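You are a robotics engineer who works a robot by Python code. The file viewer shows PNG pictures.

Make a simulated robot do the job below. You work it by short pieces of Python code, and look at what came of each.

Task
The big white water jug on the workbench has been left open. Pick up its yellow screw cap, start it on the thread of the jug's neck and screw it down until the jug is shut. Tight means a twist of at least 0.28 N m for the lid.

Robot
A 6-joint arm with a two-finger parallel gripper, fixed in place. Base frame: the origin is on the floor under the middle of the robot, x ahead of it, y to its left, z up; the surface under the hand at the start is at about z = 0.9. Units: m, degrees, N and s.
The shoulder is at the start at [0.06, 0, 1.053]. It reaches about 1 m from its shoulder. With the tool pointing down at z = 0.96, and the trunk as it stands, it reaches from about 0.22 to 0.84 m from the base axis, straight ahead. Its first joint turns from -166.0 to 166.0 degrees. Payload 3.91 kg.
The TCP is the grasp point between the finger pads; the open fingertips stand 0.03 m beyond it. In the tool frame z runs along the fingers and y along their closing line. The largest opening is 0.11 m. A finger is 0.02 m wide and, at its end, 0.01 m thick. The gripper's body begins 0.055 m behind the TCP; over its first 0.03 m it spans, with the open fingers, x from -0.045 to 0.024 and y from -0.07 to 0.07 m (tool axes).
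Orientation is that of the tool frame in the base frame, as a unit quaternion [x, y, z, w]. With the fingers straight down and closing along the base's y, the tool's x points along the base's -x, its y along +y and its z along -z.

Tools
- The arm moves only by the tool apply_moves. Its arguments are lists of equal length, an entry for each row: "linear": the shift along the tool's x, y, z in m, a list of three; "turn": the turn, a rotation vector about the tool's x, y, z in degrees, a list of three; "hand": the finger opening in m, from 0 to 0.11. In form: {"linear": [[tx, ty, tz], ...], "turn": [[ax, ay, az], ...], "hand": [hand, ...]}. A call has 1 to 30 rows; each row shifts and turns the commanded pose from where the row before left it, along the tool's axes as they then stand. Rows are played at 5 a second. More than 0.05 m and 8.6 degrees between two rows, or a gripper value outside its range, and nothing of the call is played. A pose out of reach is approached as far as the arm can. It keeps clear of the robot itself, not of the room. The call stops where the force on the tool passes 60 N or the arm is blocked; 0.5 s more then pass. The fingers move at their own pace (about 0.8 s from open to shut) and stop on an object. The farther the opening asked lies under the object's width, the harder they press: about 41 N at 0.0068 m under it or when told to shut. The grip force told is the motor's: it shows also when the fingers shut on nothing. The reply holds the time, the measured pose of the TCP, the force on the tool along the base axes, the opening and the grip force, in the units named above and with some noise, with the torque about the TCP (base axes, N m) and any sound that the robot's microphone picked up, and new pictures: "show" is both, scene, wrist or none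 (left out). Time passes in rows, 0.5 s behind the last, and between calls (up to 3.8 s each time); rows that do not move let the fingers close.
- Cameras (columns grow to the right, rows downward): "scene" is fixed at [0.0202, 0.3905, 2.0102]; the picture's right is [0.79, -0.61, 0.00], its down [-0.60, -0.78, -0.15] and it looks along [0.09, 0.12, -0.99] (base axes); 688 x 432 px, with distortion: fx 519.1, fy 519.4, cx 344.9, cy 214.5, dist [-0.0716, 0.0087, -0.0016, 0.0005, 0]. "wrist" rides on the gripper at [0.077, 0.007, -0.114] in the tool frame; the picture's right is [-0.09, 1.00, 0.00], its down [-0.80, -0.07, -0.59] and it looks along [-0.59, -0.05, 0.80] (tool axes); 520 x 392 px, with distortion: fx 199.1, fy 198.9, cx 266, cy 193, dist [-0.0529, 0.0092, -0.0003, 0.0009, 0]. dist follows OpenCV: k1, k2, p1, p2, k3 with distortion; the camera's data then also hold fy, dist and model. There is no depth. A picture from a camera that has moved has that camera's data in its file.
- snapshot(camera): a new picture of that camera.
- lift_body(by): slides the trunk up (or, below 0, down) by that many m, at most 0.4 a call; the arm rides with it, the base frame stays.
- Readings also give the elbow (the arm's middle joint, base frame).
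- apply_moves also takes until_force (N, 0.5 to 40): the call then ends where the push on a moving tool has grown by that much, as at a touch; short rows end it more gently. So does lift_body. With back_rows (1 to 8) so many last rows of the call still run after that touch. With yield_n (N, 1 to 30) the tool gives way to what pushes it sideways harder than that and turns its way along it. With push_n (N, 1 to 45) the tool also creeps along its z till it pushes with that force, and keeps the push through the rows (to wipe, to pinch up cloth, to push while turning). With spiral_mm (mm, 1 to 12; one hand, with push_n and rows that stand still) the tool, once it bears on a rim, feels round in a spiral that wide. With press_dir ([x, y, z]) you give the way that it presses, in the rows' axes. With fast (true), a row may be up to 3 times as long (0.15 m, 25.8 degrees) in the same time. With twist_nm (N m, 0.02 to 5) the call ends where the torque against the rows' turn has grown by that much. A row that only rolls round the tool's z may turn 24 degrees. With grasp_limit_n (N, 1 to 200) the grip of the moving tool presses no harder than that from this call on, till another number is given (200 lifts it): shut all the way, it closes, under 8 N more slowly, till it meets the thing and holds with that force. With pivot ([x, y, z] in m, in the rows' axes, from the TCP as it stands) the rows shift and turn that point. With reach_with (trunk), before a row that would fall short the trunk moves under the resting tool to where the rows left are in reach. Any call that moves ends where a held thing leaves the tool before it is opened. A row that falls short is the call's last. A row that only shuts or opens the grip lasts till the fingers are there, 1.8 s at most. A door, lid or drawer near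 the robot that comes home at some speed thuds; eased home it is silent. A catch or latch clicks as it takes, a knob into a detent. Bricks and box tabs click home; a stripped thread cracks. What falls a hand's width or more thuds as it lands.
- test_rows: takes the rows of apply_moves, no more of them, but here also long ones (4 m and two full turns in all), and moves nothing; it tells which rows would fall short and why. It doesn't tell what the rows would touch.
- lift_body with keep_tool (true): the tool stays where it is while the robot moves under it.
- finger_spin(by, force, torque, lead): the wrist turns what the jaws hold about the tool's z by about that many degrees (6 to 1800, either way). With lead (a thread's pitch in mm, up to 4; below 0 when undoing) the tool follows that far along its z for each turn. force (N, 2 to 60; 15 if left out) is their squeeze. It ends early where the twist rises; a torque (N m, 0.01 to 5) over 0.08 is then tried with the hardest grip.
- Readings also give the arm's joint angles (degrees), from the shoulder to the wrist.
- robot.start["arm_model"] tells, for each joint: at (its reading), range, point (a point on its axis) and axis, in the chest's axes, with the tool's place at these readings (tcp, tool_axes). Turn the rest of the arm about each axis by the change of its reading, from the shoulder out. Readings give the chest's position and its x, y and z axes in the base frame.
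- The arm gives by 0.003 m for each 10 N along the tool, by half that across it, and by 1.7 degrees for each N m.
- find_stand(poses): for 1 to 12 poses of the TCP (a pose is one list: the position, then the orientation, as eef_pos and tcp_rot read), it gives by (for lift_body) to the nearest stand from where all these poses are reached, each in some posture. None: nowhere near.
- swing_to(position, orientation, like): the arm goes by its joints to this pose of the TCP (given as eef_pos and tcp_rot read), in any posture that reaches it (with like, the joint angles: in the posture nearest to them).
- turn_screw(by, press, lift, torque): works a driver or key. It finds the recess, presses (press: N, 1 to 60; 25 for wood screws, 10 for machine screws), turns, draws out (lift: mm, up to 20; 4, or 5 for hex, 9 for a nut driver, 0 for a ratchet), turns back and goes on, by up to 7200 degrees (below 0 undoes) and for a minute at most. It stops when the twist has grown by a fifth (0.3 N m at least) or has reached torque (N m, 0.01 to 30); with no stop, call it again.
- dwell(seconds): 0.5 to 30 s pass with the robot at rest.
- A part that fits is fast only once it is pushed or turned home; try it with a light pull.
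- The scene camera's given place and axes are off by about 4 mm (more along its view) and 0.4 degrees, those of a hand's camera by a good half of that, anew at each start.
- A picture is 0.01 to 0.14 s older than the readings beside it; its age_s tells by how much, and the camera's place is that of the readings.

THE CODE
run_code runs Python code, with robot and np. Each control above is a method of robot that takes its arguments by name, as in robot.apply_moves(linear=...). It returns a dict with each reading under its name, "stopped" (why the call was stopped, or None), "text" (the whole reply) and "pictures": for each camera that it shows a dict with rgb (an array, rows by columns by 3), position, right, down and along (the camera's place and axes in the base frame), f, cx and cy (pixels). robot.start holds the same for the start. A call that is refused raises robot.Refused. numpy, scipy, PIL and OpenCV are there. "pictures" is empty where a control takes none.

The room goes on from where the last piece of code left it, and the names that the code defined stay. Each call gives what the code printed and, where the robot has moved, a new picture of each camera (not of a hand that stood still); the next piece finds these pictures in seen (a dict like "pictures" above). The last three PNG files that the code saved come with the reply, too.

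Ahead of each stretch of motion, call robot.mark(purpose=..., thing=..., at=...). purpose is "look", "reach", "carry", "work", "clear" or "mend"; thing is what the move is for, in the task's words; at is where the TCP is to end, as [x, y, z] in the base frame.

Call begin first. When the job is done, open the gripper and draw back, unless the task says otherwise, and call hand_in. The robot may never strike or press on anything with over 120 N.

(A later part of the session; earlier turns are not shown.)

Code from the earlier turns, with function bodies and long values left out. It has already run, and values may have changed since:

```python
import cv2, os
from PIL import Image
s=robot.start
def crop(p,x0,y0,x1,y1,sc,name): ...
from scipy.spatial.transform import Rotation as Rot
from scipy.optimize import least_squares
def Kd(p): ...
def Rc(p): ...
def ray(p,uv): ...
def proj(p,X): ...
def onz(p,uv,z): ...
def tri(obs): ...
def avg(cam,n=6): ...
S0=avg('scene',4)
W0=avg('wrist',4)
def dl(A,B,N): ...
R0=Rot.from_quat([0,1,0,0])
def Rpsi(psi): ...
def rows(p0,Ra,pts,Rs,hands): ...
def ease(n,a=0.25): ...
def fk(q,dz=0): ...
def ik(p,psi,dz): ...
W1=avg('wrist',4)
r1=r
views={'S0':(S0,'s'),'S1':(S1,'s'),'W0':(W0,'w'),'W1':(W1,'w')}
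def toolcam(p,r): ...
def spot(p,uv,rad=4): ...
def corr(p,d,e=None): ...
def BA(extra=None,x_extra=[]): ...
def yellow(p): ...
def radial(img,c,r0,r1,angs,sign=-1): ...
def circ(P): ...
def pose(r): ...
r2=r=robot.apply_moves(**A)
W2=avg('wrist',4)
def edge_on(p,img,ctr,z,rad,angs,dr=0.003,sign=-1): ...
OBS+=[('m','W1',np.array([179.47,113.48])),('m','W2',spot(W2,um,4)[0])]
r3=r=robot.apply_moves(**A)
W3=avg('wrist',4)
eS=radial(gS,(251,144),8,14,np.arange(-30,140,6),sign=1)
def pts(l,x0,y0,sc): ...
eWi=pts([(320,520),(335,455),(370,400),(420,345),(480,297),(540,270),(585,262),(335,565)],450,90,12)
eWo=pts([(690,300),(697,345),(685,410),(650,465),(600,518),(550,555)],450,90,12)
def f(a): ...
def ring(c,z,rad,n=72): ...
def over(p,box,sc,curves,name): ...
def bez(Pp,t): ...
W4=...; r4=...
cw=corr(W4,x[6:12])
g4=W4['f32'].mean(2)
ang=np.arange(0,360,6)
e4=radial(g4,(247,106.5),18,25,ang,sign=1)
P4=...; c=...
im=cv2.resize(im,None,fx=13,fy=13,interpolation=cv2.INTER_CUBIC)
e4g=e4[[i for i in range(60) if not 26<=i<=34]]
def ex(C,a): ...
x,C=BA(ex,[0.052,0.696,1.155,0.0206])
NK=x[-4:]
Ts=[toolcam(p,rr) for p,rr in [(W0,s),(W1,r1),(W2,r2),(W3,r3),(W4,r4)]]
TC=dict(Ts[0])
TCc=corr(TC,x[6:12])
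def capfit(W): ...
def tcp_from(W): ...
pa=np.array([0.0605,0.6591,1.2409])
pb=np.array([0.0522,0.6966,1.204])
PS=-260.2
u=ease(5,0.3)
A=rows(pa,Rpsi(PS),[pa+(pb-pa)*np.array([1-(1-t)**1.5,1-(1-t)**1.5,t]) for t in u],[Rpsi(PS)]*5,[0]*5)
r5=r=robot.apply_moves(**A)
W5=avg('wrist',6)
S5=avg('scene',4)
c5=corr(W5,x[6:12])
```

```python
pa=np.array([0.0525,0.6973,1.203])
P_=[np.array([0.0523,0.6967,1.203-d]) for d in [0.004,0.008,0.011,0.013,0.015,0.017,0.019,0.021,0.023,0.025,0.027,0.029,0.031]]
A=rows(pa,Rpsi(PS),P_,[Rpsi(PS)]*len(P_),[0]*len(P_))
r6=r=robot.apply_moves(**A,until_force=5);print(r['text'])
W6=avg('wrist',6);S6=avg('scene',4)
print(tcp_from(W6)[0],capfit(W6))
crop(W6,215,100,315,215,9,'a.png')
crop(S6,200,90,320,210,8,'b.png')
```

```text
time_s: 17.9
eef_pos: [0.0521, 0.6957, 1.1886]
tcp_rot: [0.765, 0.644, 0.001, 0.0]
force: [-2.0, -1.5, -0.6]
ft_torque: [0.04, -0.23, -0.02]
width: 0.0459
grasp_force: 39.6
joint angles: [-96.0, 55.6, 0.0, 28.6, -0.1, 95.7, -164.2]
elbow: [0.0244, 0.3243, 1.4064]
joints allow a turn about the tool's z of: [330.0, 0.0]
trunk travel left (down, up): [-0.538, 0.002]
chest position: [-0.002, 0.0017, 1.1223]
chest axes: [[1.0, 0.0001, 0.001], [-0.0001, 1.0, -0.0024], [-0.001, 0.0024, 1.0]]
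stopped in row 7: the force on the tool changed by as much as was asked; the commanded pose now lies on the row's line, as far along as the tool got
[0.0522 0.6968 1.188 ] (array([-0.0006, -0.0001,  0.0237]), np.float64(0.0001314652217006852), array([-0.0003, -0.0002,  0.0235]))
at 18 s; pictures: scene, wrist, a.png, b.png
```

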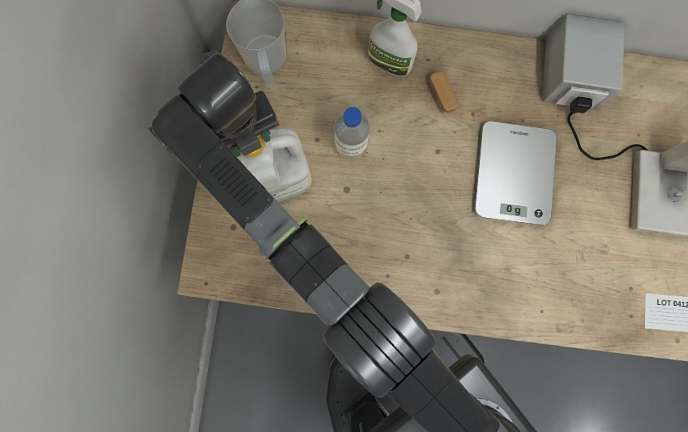

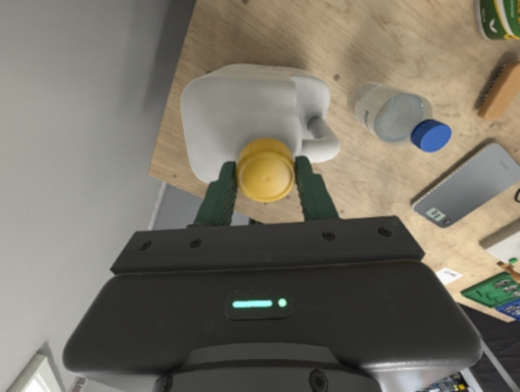

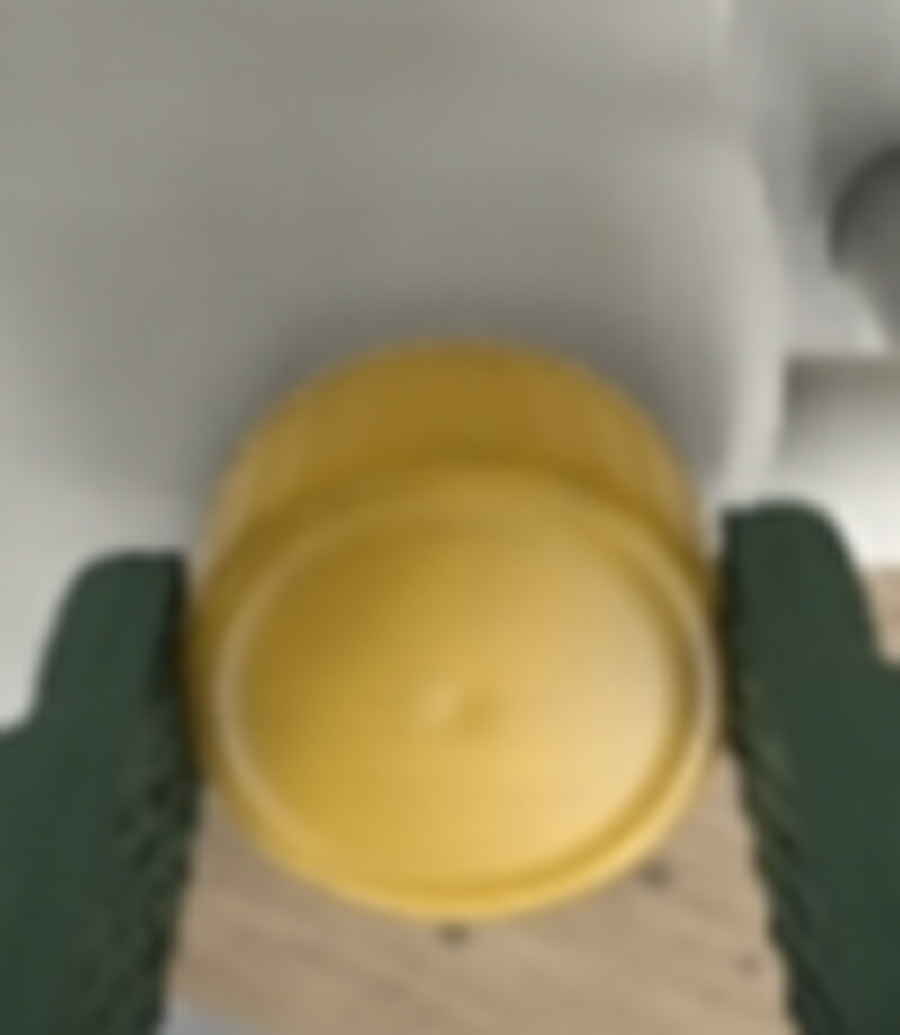

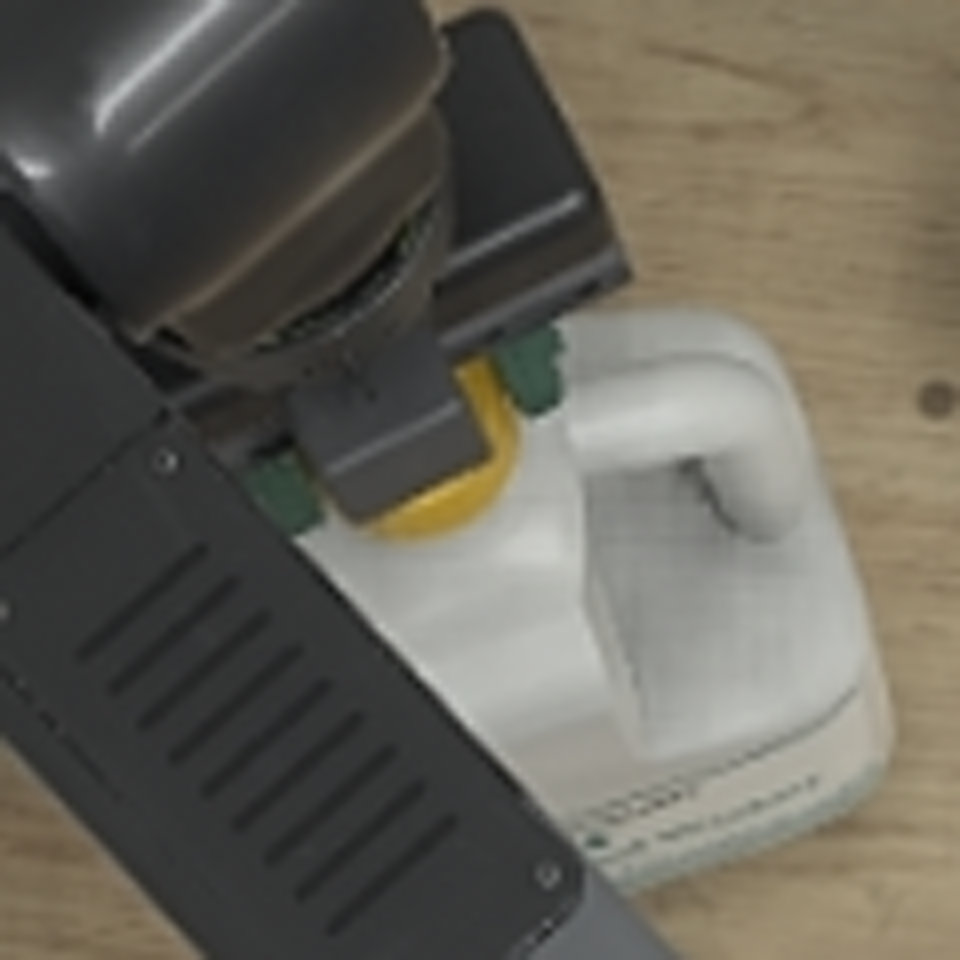

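```python
robot.mark(purpose='work',thing='yellow screw cap',at=[0.0522,0.6963,1.183])
T_=[6,10,12,14,16,16,16]
r7=r=robot.apply_moves(linear=[[0,0,0]]*len(T_),turn=[[0,0,a] for a in T_],hand=[0]*len(T_),push_n=6,twist_nm=0.25);print(r['text'])
W7=avg('wrist',4);S7=avg('scene',4)
print(tcp_from(W7)[0],capfit(W7))
crop(W7,215,100,315,215,9,'a.png')
crop(S7,200,90,320,210,8,'b.png')
```

```text
time_s: 19.8
eef_pos: [0.0512, 0.6979, 1.1856]
tcp_rot: [0.996, -0.085, 0.001, 0.0]
force: [-3.1, 3.6, 5.5]
ft_torque: [-0.06, 0.01, 0.02]
width: 0.0459
grasp_force: 39.7
joint angles: [-96.0, 55.7, 0.0, 28.5, -0.1, 95.6, -74.2]
elbow: [0.0244, 0.3243, 1.4064]
joints allow a turn about the tool's z of: [240.0, -90.0]
trunk travel left (down, up): [-0.538, 0.002]
chest position: [-0.0016, 0.0028, 1.1221]
chest axes: [[1.0, 0.0001, 0.0011], [-0.0001, 1.0, -0.0028], [-0.0011, 0.0028, 1.0]]
[0.0507 0.6968 1.1864] (array([-0.0001, -0.0002,  0.0233]), np.float64(0.0002810138973007661), array([-0.0003, -0.0001,  0.0235]))
at 20 s; pictures: scene, wrist, a.png, b.png
```

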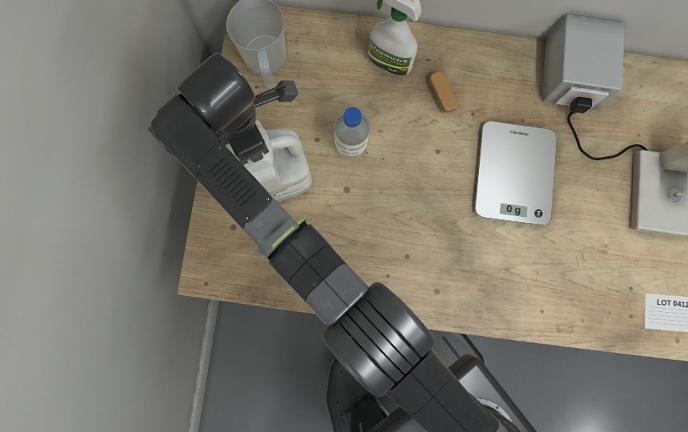

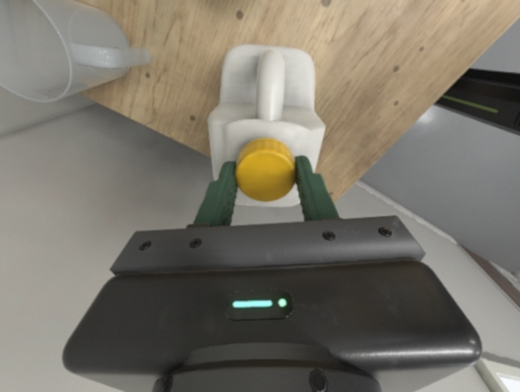

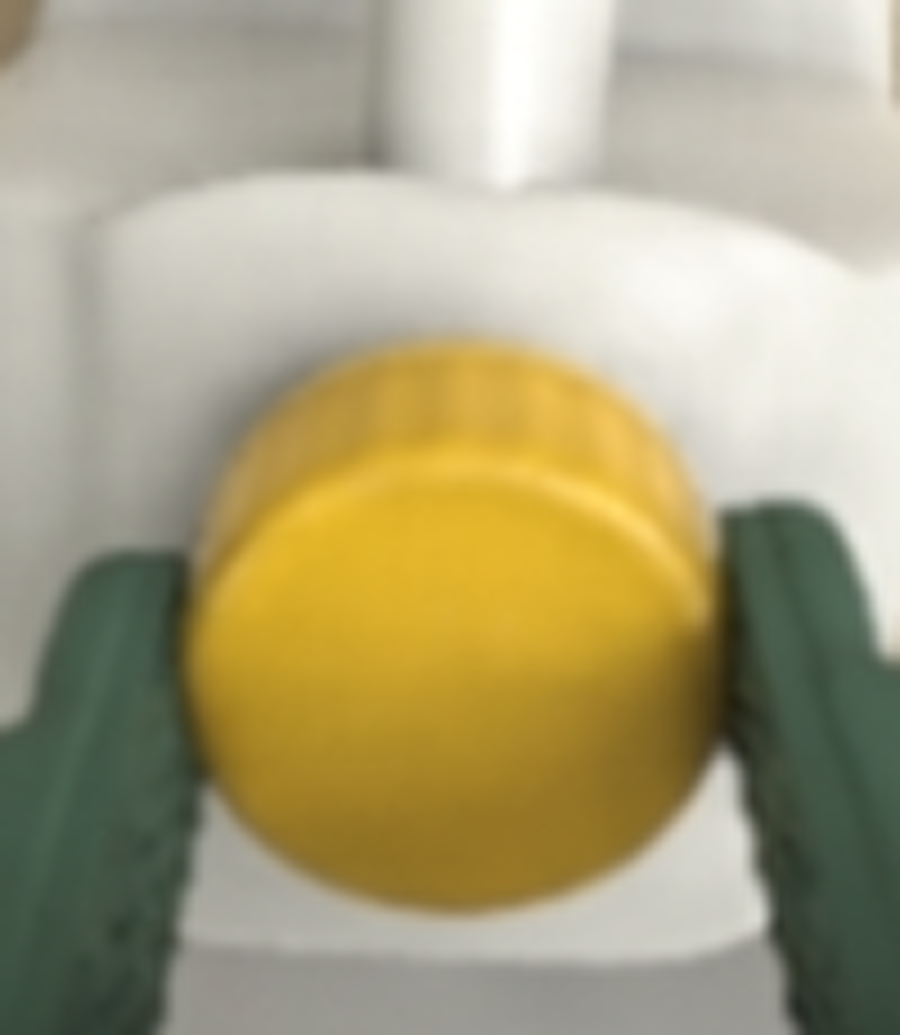

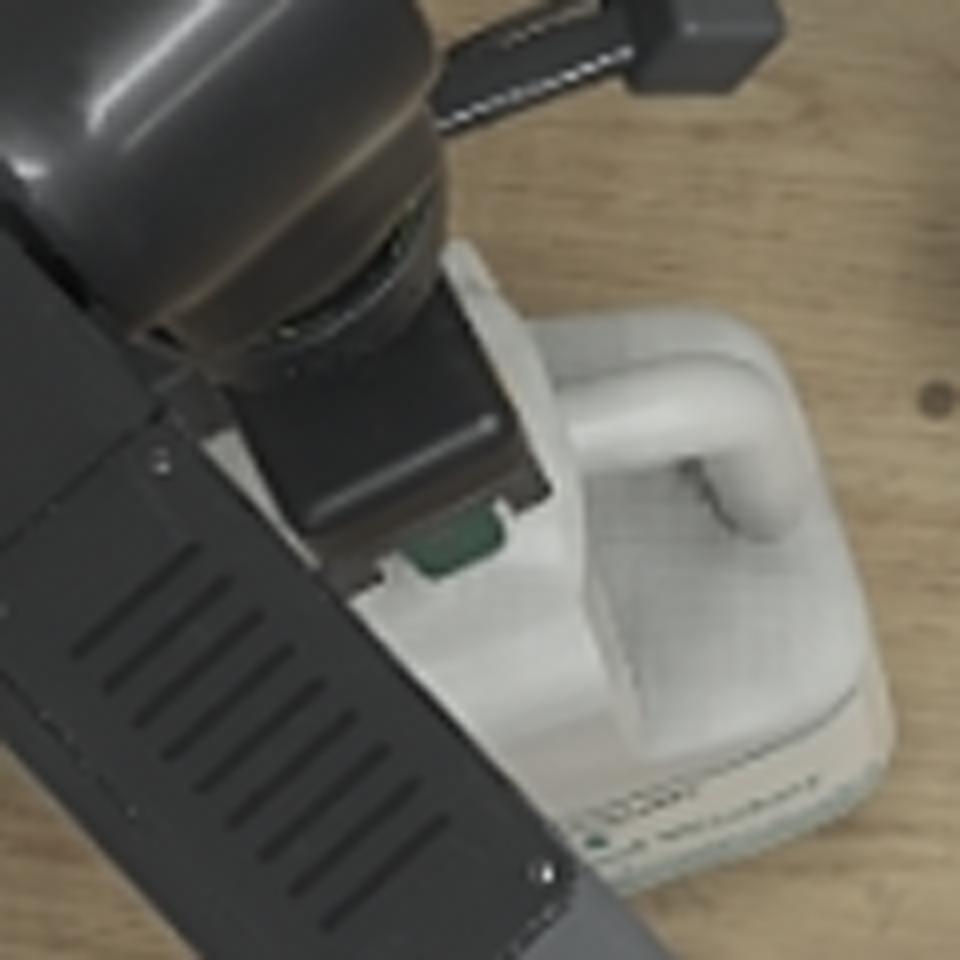

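```python
T_=[10]+[16]*8+[12]+[9]*10
print(sum(T_))
_,Rn=pose(r7)
L_=[[0,0,0] for a in T_];L_[0]=Rn.inv().apply([-0.0003,0.0003,0]).tolist()
r8=r=robot.apply_moves(linear=L_,turn=[[0,0,a] for a in T_],hand=[0]*len(T_),push_n=6,twist_nm=0.16);print(r['text'])
W8=avg('wrist',4);S8=avg('scene',4)
print(tcp_from(W8)[0],capfit(W8))
crop(W8,215,100,315,215,9,'a.png')
crop(S8,200,90,320,210,8,'b.png')
```

```text
240
time_s: 22.9
eef_pos: [0.0533, 0.6974, 1.1846]
tcp_rot: [-0.058, 0.998, 0.001, 0.0]
force: [2.0, -1.3, -0.3]
ft_torque: [0.03, -0.03, -0.32]
width: 0.0459
grasp_force: 39.3
joint angles: [-95.9, 55.7, 0.0, 28.7, 0.0, 95.3, 89.3]
elbow: [0.0228, 0.3238, 1.4051]
joints allow a turn about the tool's z of: [80.0, -260.0]
trunk travel left (down, up): [-0.538, 0.002]
chest position: [-0.0013, 0.002, 1.1228]
chest axes: [[1.0, -0.0001, 0.0006], [0.0001, 1.0, -0.0025], [-0.0006, 0.0025, 1.0]]
stopped in row 13: the torque grew by the amount asked; the commanded pose is now the measured one
[0.0527 0.6977 1.1845] (array([-0.0002, -0.0002,  0.0235]), np.float64(0.00036947397375853696), array([-0.0002, -0.0002,  0.0235]))
at 23 s; pictures: scene, wrist, a.png, b.png
```

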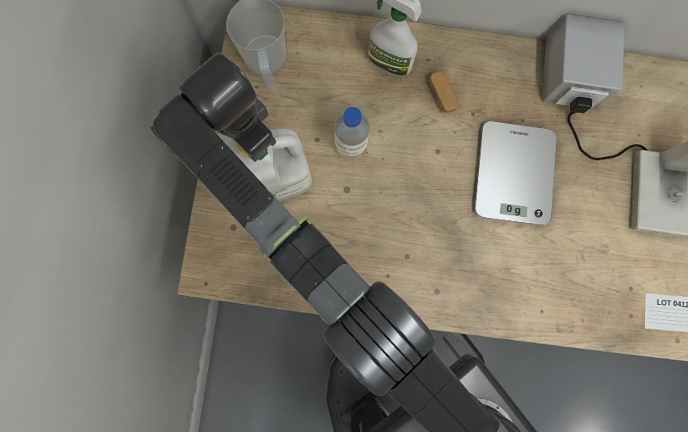

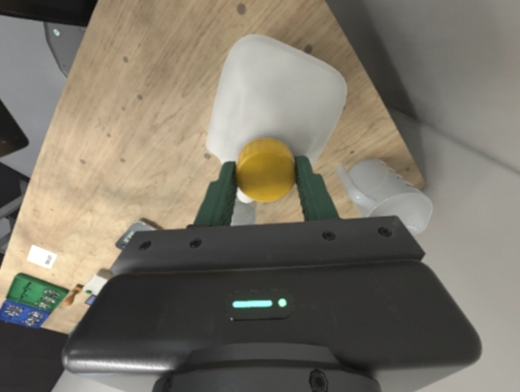

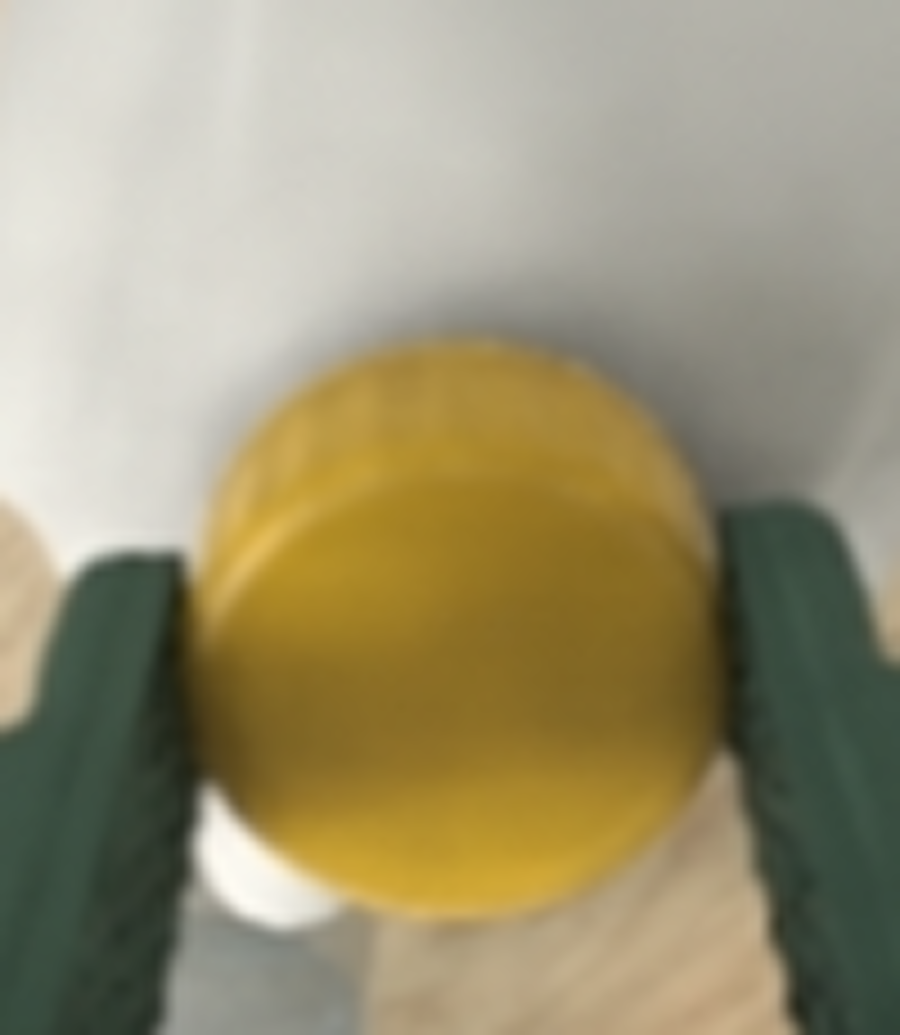

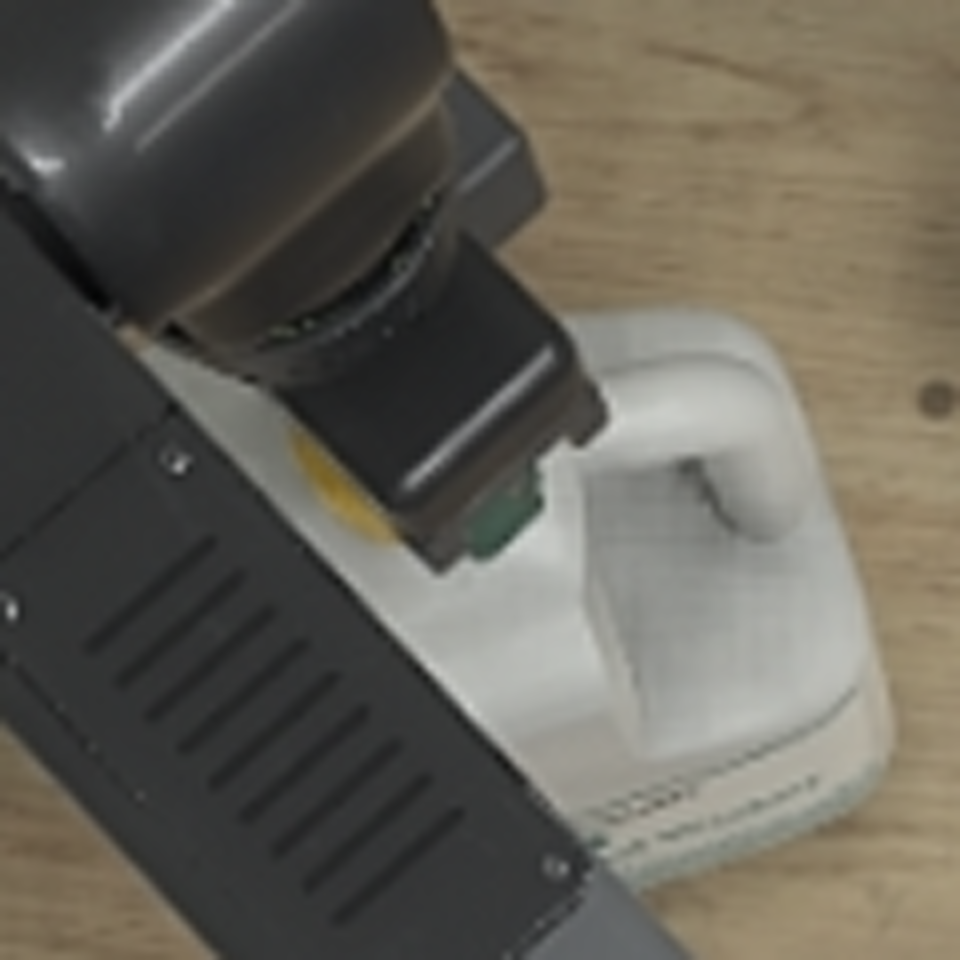

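```python
def step(T_,push=6,lim=None):
    kw={} if lim is None else dict(twist_nm=lim)
    r=robot.apply_moves(linear=[[0,0,0]]*len(T_),turn=[[0,0,a] for a in T_],hand=[0]*len(T_),push_n=push,**kw);print(r['text']);return r
r9=step([1.5,1.5,1.5],lim=1.0)
over(W0,(450,90,520,160),12,[(proj(C['W0'],ring(NK,NK[2]-d,0.022)),c) for d,c in [(0,(255,0,0)),(0.01,(0,160,0)),(0.02,(0,0,255))]],'a.png')
S9=avg('scene',4);crop(S9,200,90,320,210,8,'b.png')
```

```text
time_s: 24.0
eef_pos: [0.0532, 0.6973, 1.1846]
tcp_rot: [-0.032, 0.999, 0.003, 0.001]
force: [1.2, -2.3, 7.1]
ft_torque: [-0.08, -0.01, 0.34]
width: 0.0459
grasp_force: 40.0
joint angles: [-95.9, 55.8, 0.0, 28.7, -0.1, 95.2, 92.3]
elbow: [0.0274, 0.3261, 1.4054]
joints allow a turn about the tool's z of: [80.0, -260.0]
trunk travel left (down, up): [-0.538, 0.002]
chest position: [-0.0012, 0.0018, 1.1227]
chest axes: [[1.0, 0.0, 0.0006], [0.0, 1.0, -0.0017], [-0.0006, 0.0017, 1.0]]
at 24 s; pictures: scene, wrist, a.png, b.png
```

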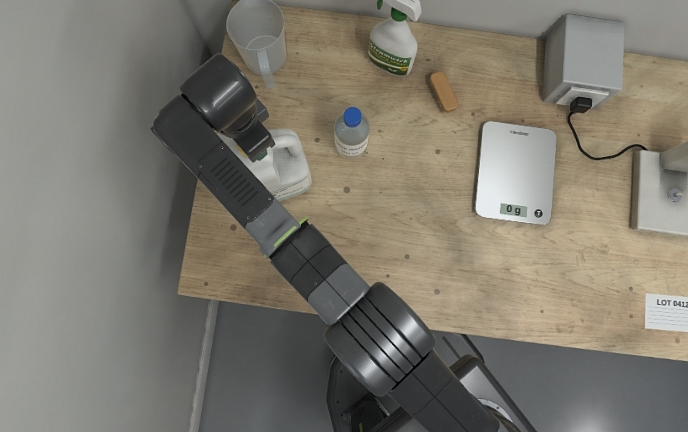

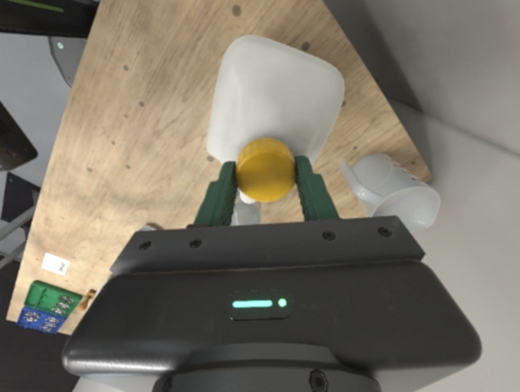

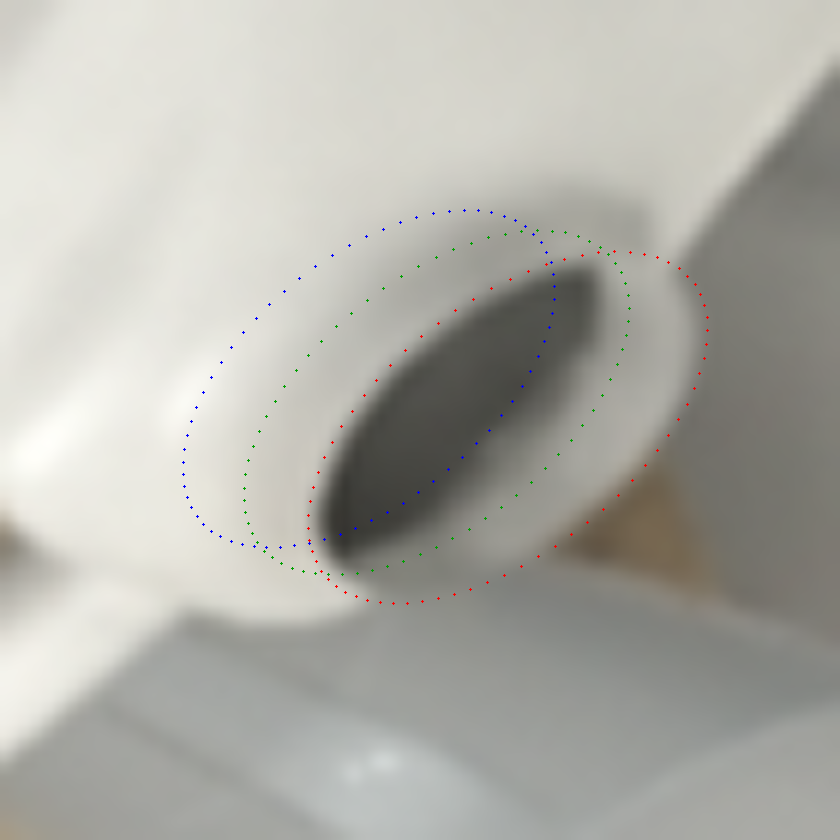

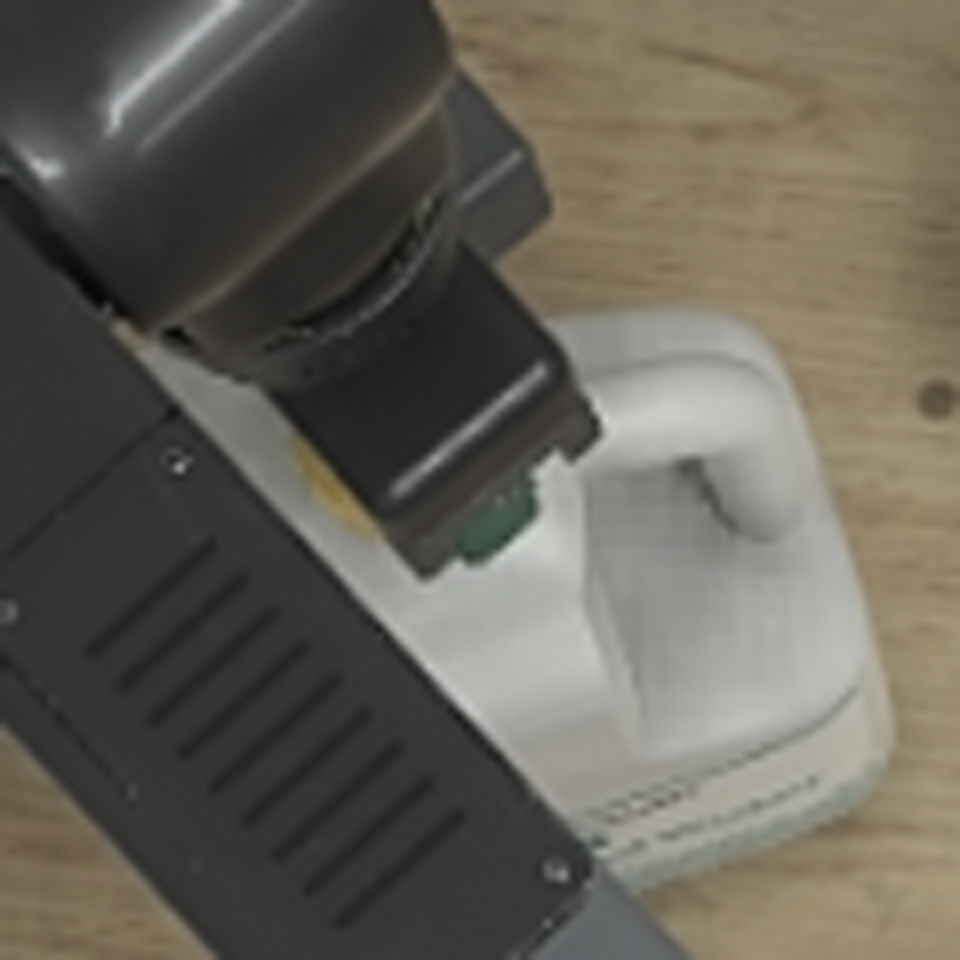

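```python
r10=step([2,2,2],push=8,lim=0.6)
S10=avg('scene',4);crop(S10,200,90,320,210,8,'b.png')
def jugshift(Sx):
    out=[]
    for (x0,y0,x1,y1) in [(280,125,305,165),(285,165,315,195)]:
        a=S0['f32'].mean(2)[y0:y1,x0:x1];b=Sx['f32'].mean(2)[y0:y1,x0:x1]
        out.append(cv2.findTransformECC(a,b,np.eye(2,3,dtype=np.float32),cv2.MOTION_TRANSLATION)[1][:,2])
    return out
print(jugshift(S9),jugshift(S10))
```

```text
time_s: 24.9
eef_pos: [0.0532, 0.6972, 1.1846]
tcp_rot: [0.018, 1.0, 0.001, 0.002]
force: [1.1, -2.2, 7.3]
ft_torque: [0.01, -0.04, 0.43]
width: 0.0459
grasp_force: 39.3
joint angles: [-95.9, 55.9, 0.0, 28.5, -0.2, 95.3, 98.0]
elbow: [0.0255, 0.3254, 1.4049]
joints allow a turn about the tool's z of: [70.0, -270.0]
trunk travel left (down, up): [-0.538, 0.002]
chest position: [-0.0012, 0.0017, 1.1227]
chest axes: [[1.0, 0.0, 0.0006], [0.0, 1.0, -0.0017], [-0.0006, 0.0017, 1.0]]
[array([0.1302, 0.1167], dtype=float32), array([ 0.1194, -0.0585], dtype=float32)] [array([0.1304, 0.1033], dtype=float32), array([ 0.1082, -0.0487], dtype=float32)]
at 25 s; pictures: scene, wrist, b.png
```

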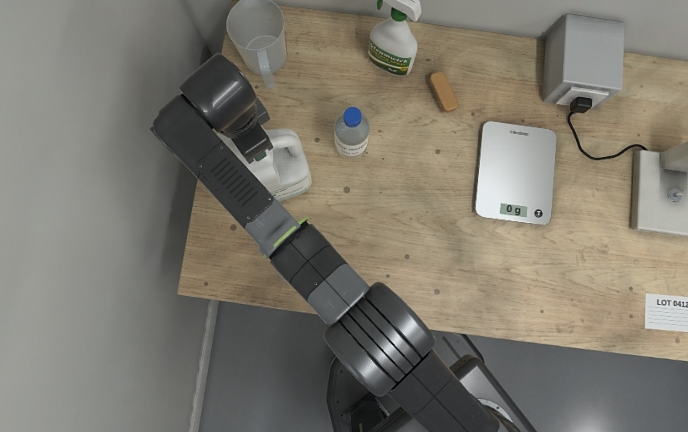

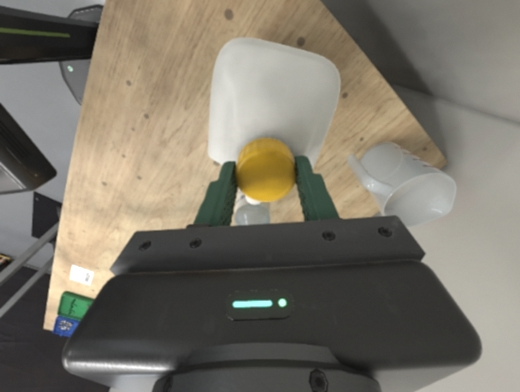

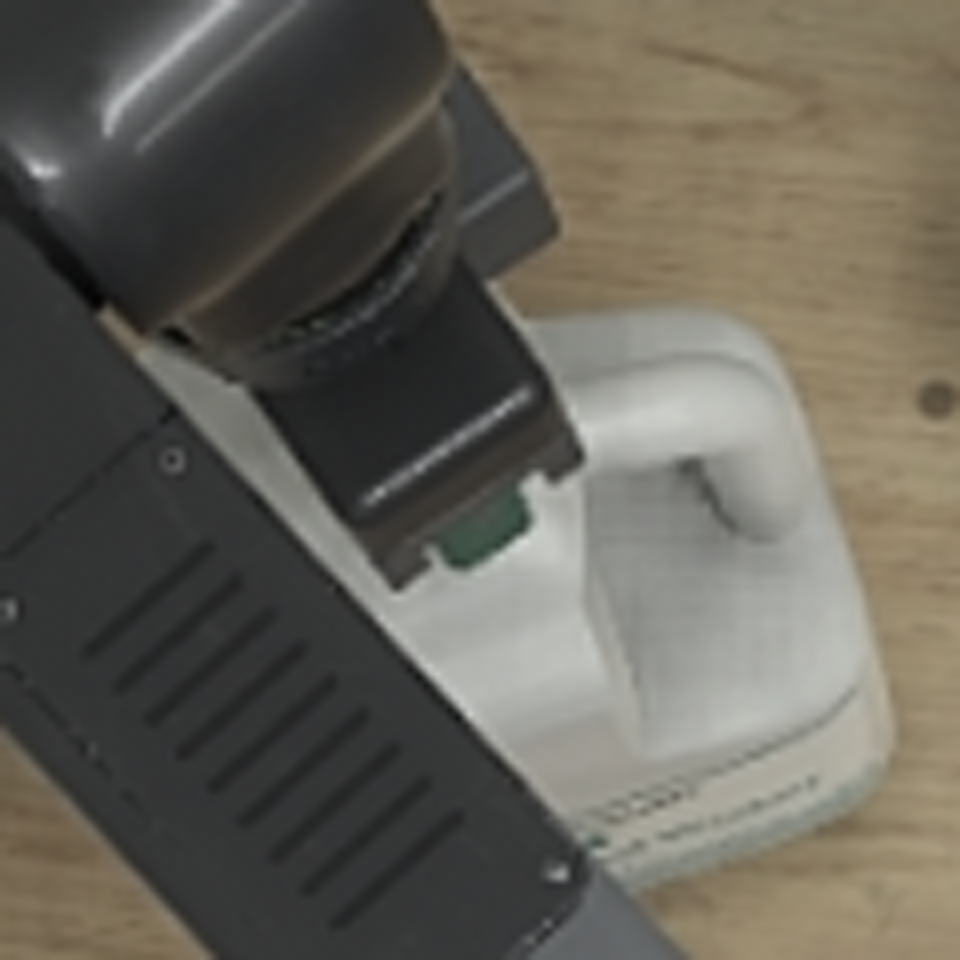

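```python
r11=robot.dwell(seconds=0.5);print(r11['text'])
W11=avg('wrist',4);print(capfit(W11))
a=cv2.resize(W8['rgb'][125:210,225:305],None,fx=8,fy=8,interpolation=cv2.INTER_CUBIC);b=cv2.resize(W11['rgb'][125:210,225:305],None,fx=8,fy=8,interpolation=cv2.INTER_CUBIC)
Image.fromarray(np.hstack([a,b])).save('a.png')
```

```text
time_s: 25.4
eef_pos: [0.0533, 0.6972, 1.1846]
tcp_rot: [0.019, 1.0, 0.002, 0.001]
force: [0.1, -2.1, 7.5]
mean force: [0.87, -2.44, 7.21]
ft_torque: [-0.06, 0.01, 0.46]
width: 0.0459
grasp_force: 39.8
joint angles: [-95.9, 55.9, 0.0, 28.6, -0.2, 95.2, 98.1]
elbow: [0.0255, 0.3254, 1.4049]
trunk travel left (down, up): [-0.538, 0.002]
chest position: [-0.0012, 0.0016, 1.1227]
chest axes: [[1.0, 0.0, 0.0007], [0.0, 1.0, -0.0016], [-0.0007, 0.0016, 1.0]]
(array([-0.0002, -0.0003,  0.0235]), np.float64(0.00030499954806445257), array([-0.0003, -0.0002,  0.0236]))
at 25 s; pictures: scene, wrist, a.png
```

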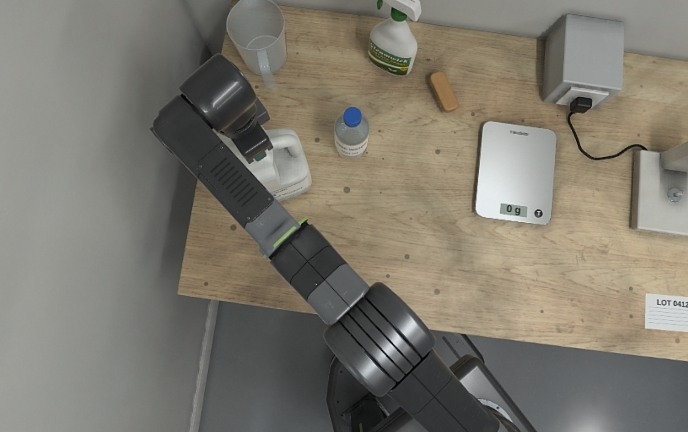

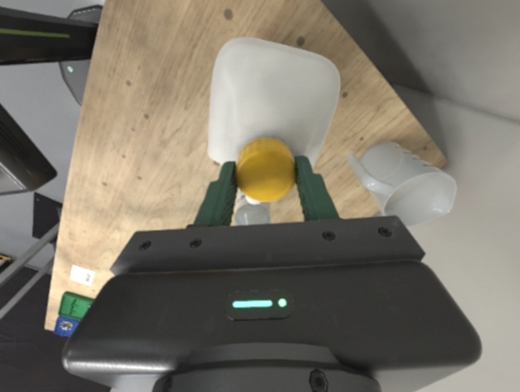

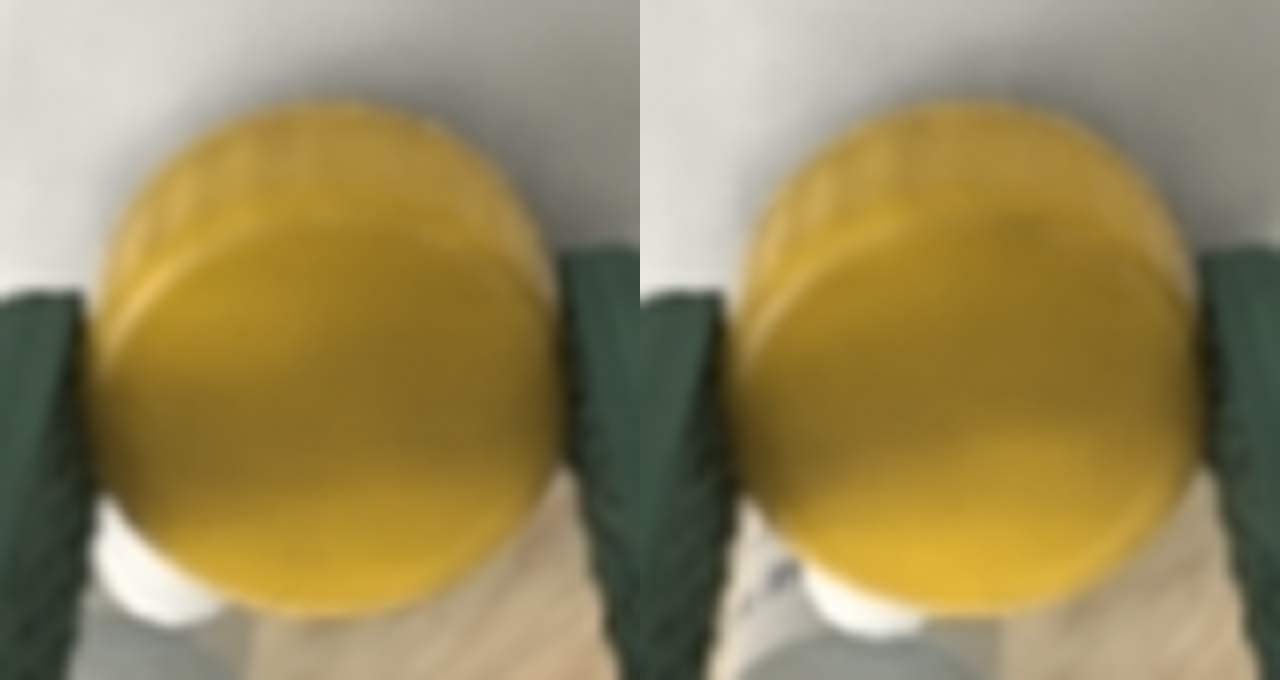

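```python
pa,Ra=pose(r11);pe=np.array([0.06,0.55,1.29])
robot.mark(purpose='clear',thing='yellow screw cap',at=pe.tolist())
u=ease(9,0.3)
P_=[pa]*2+[bez([pa,pa+[0,0,0.07],pa+[0,-0.02,0.095],pe],t) for t in u]
A=rows(pa,Ra,P_,[Ra]*len(P_),[0.08]*len(P_))
t=robot.test_rows(**A)['text'];print(t)
if 'every row' in t:
    r12=r=robot.apply_moves(**A);print(r['text'])
    W12=avg('wrist',6);S12=avg('scene',4)
    c=corr(W12,x[6:12]);uv=proj(c,[NK[:3]])[0].astype(int);print(uv)
    box=(uv[0]-50,max(0,uv[1]-50),min(520,uv[0]+50),uv[1]+50)
    crop(W12,*box,9,'a.png')
    over(W12,box,9,[(proj(c,ring(NK,z,0.0235)),(255,0,0)) for z in (1.1487,1.168)],'b.png')
    crop(S12,200,90,320,210,8,'c.png')
```

```text
every row is in reach
time_s: 28.5
eef_pos: [0.0565, 0.5506, 1.2858]
tcp_rot: [0.028, 1.0, 0.004, -0.001]
force: [-1.1, 0.5, 0.3]
ft_torque: [0.02, 0.01, 0.03]
width: 0.0802
grasp_force: 0.1
joint angles: [-97.1, 31.2, 0.0, 54.8, 0.0, 93.4, 100.2]
elbow: [0.0393, 0.1773, 1.5162]
joints allow a turn about the tool's z of: [70.0, -270.0]
trunk travel left (down, up): [-0.538, 0.002]
chest position: [-0.0013, 0.0018, 1.1227]
chest axes: [[1.0, 0.0, 0.0007], [0.0, 1.0, -0.0018], [-0.0007, 0.0018, 1.0]]
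[384 107]
at 28 s; pictures: scene, wrist, a.png, b.png, c.png
```

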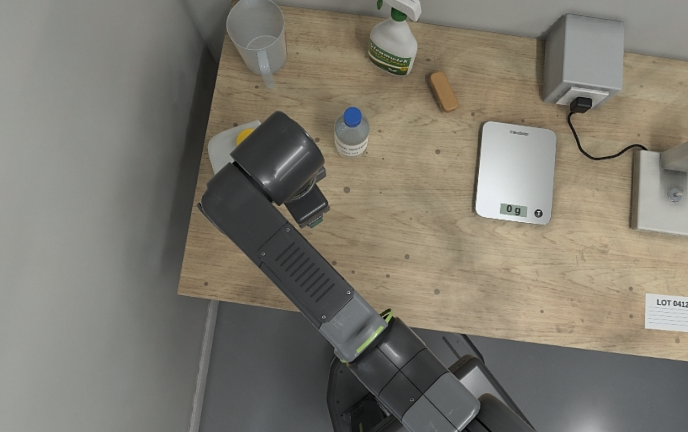

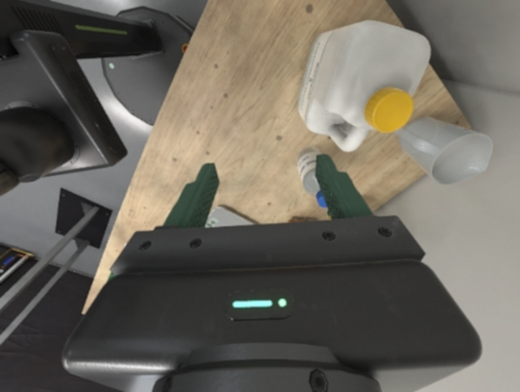

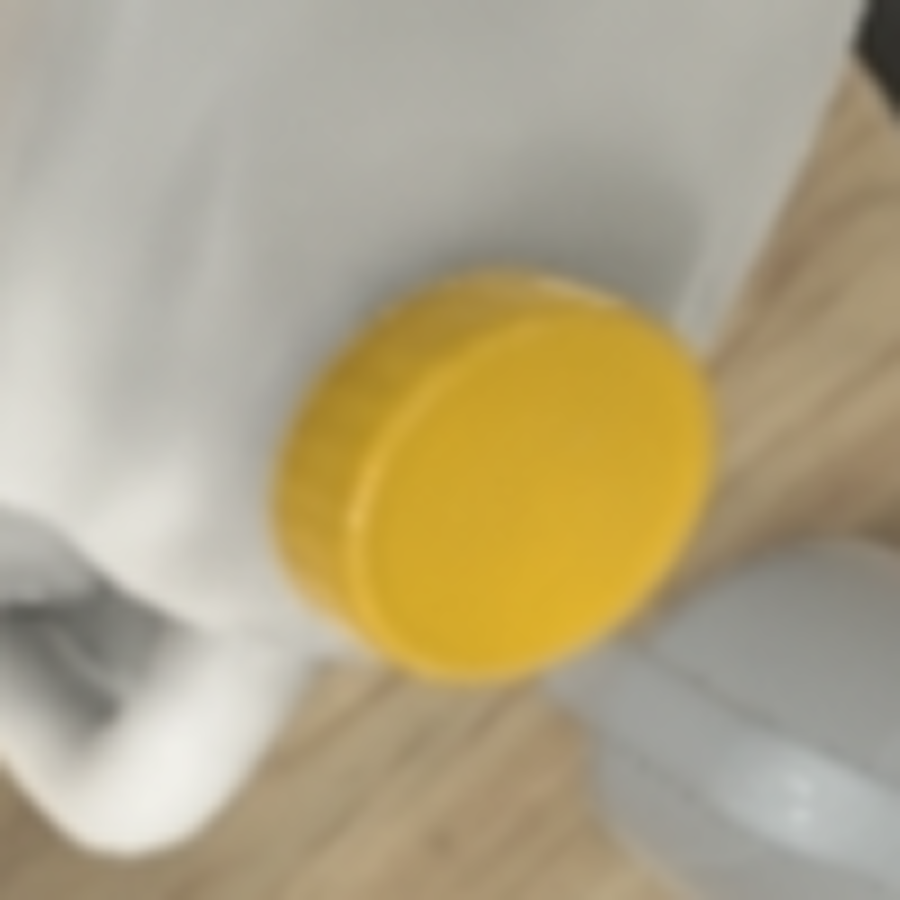

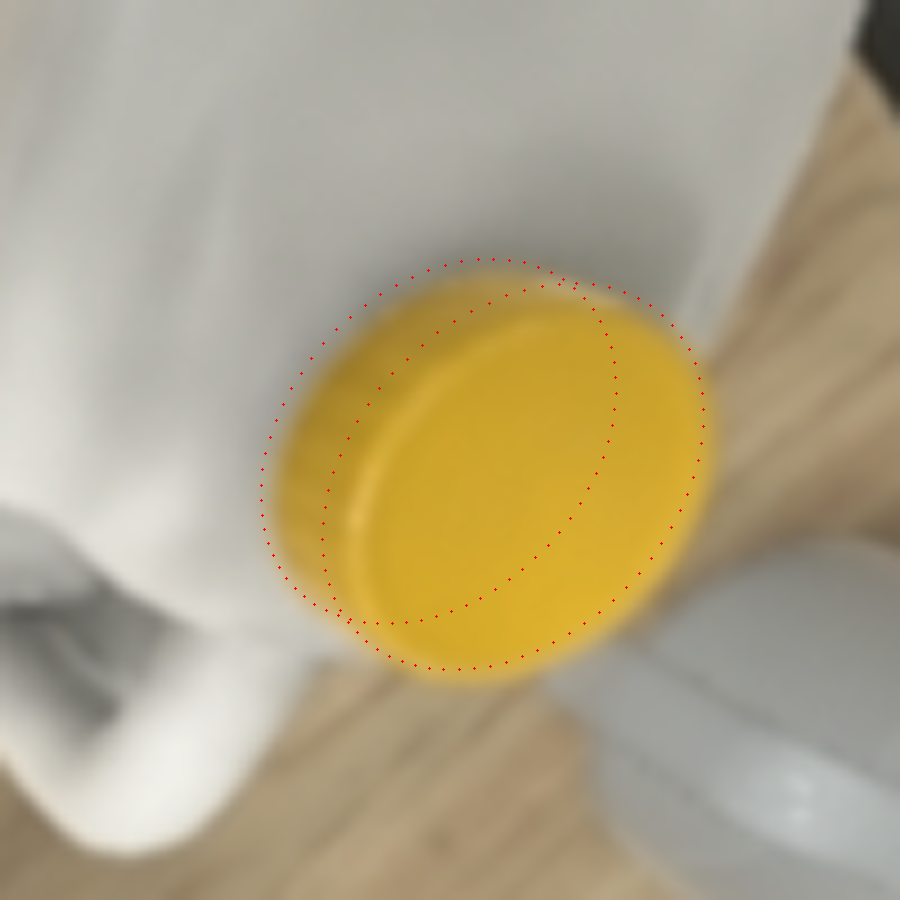

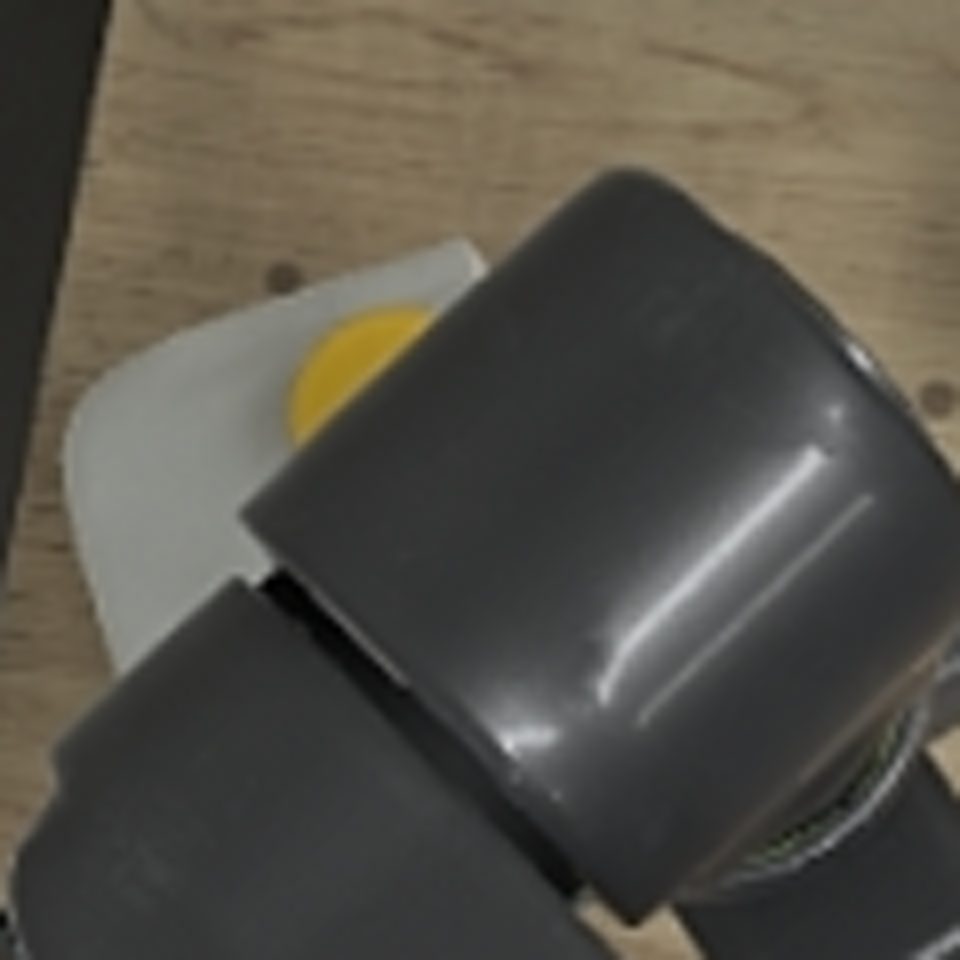

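Request:
hand_in()

```text
Handed in.
```

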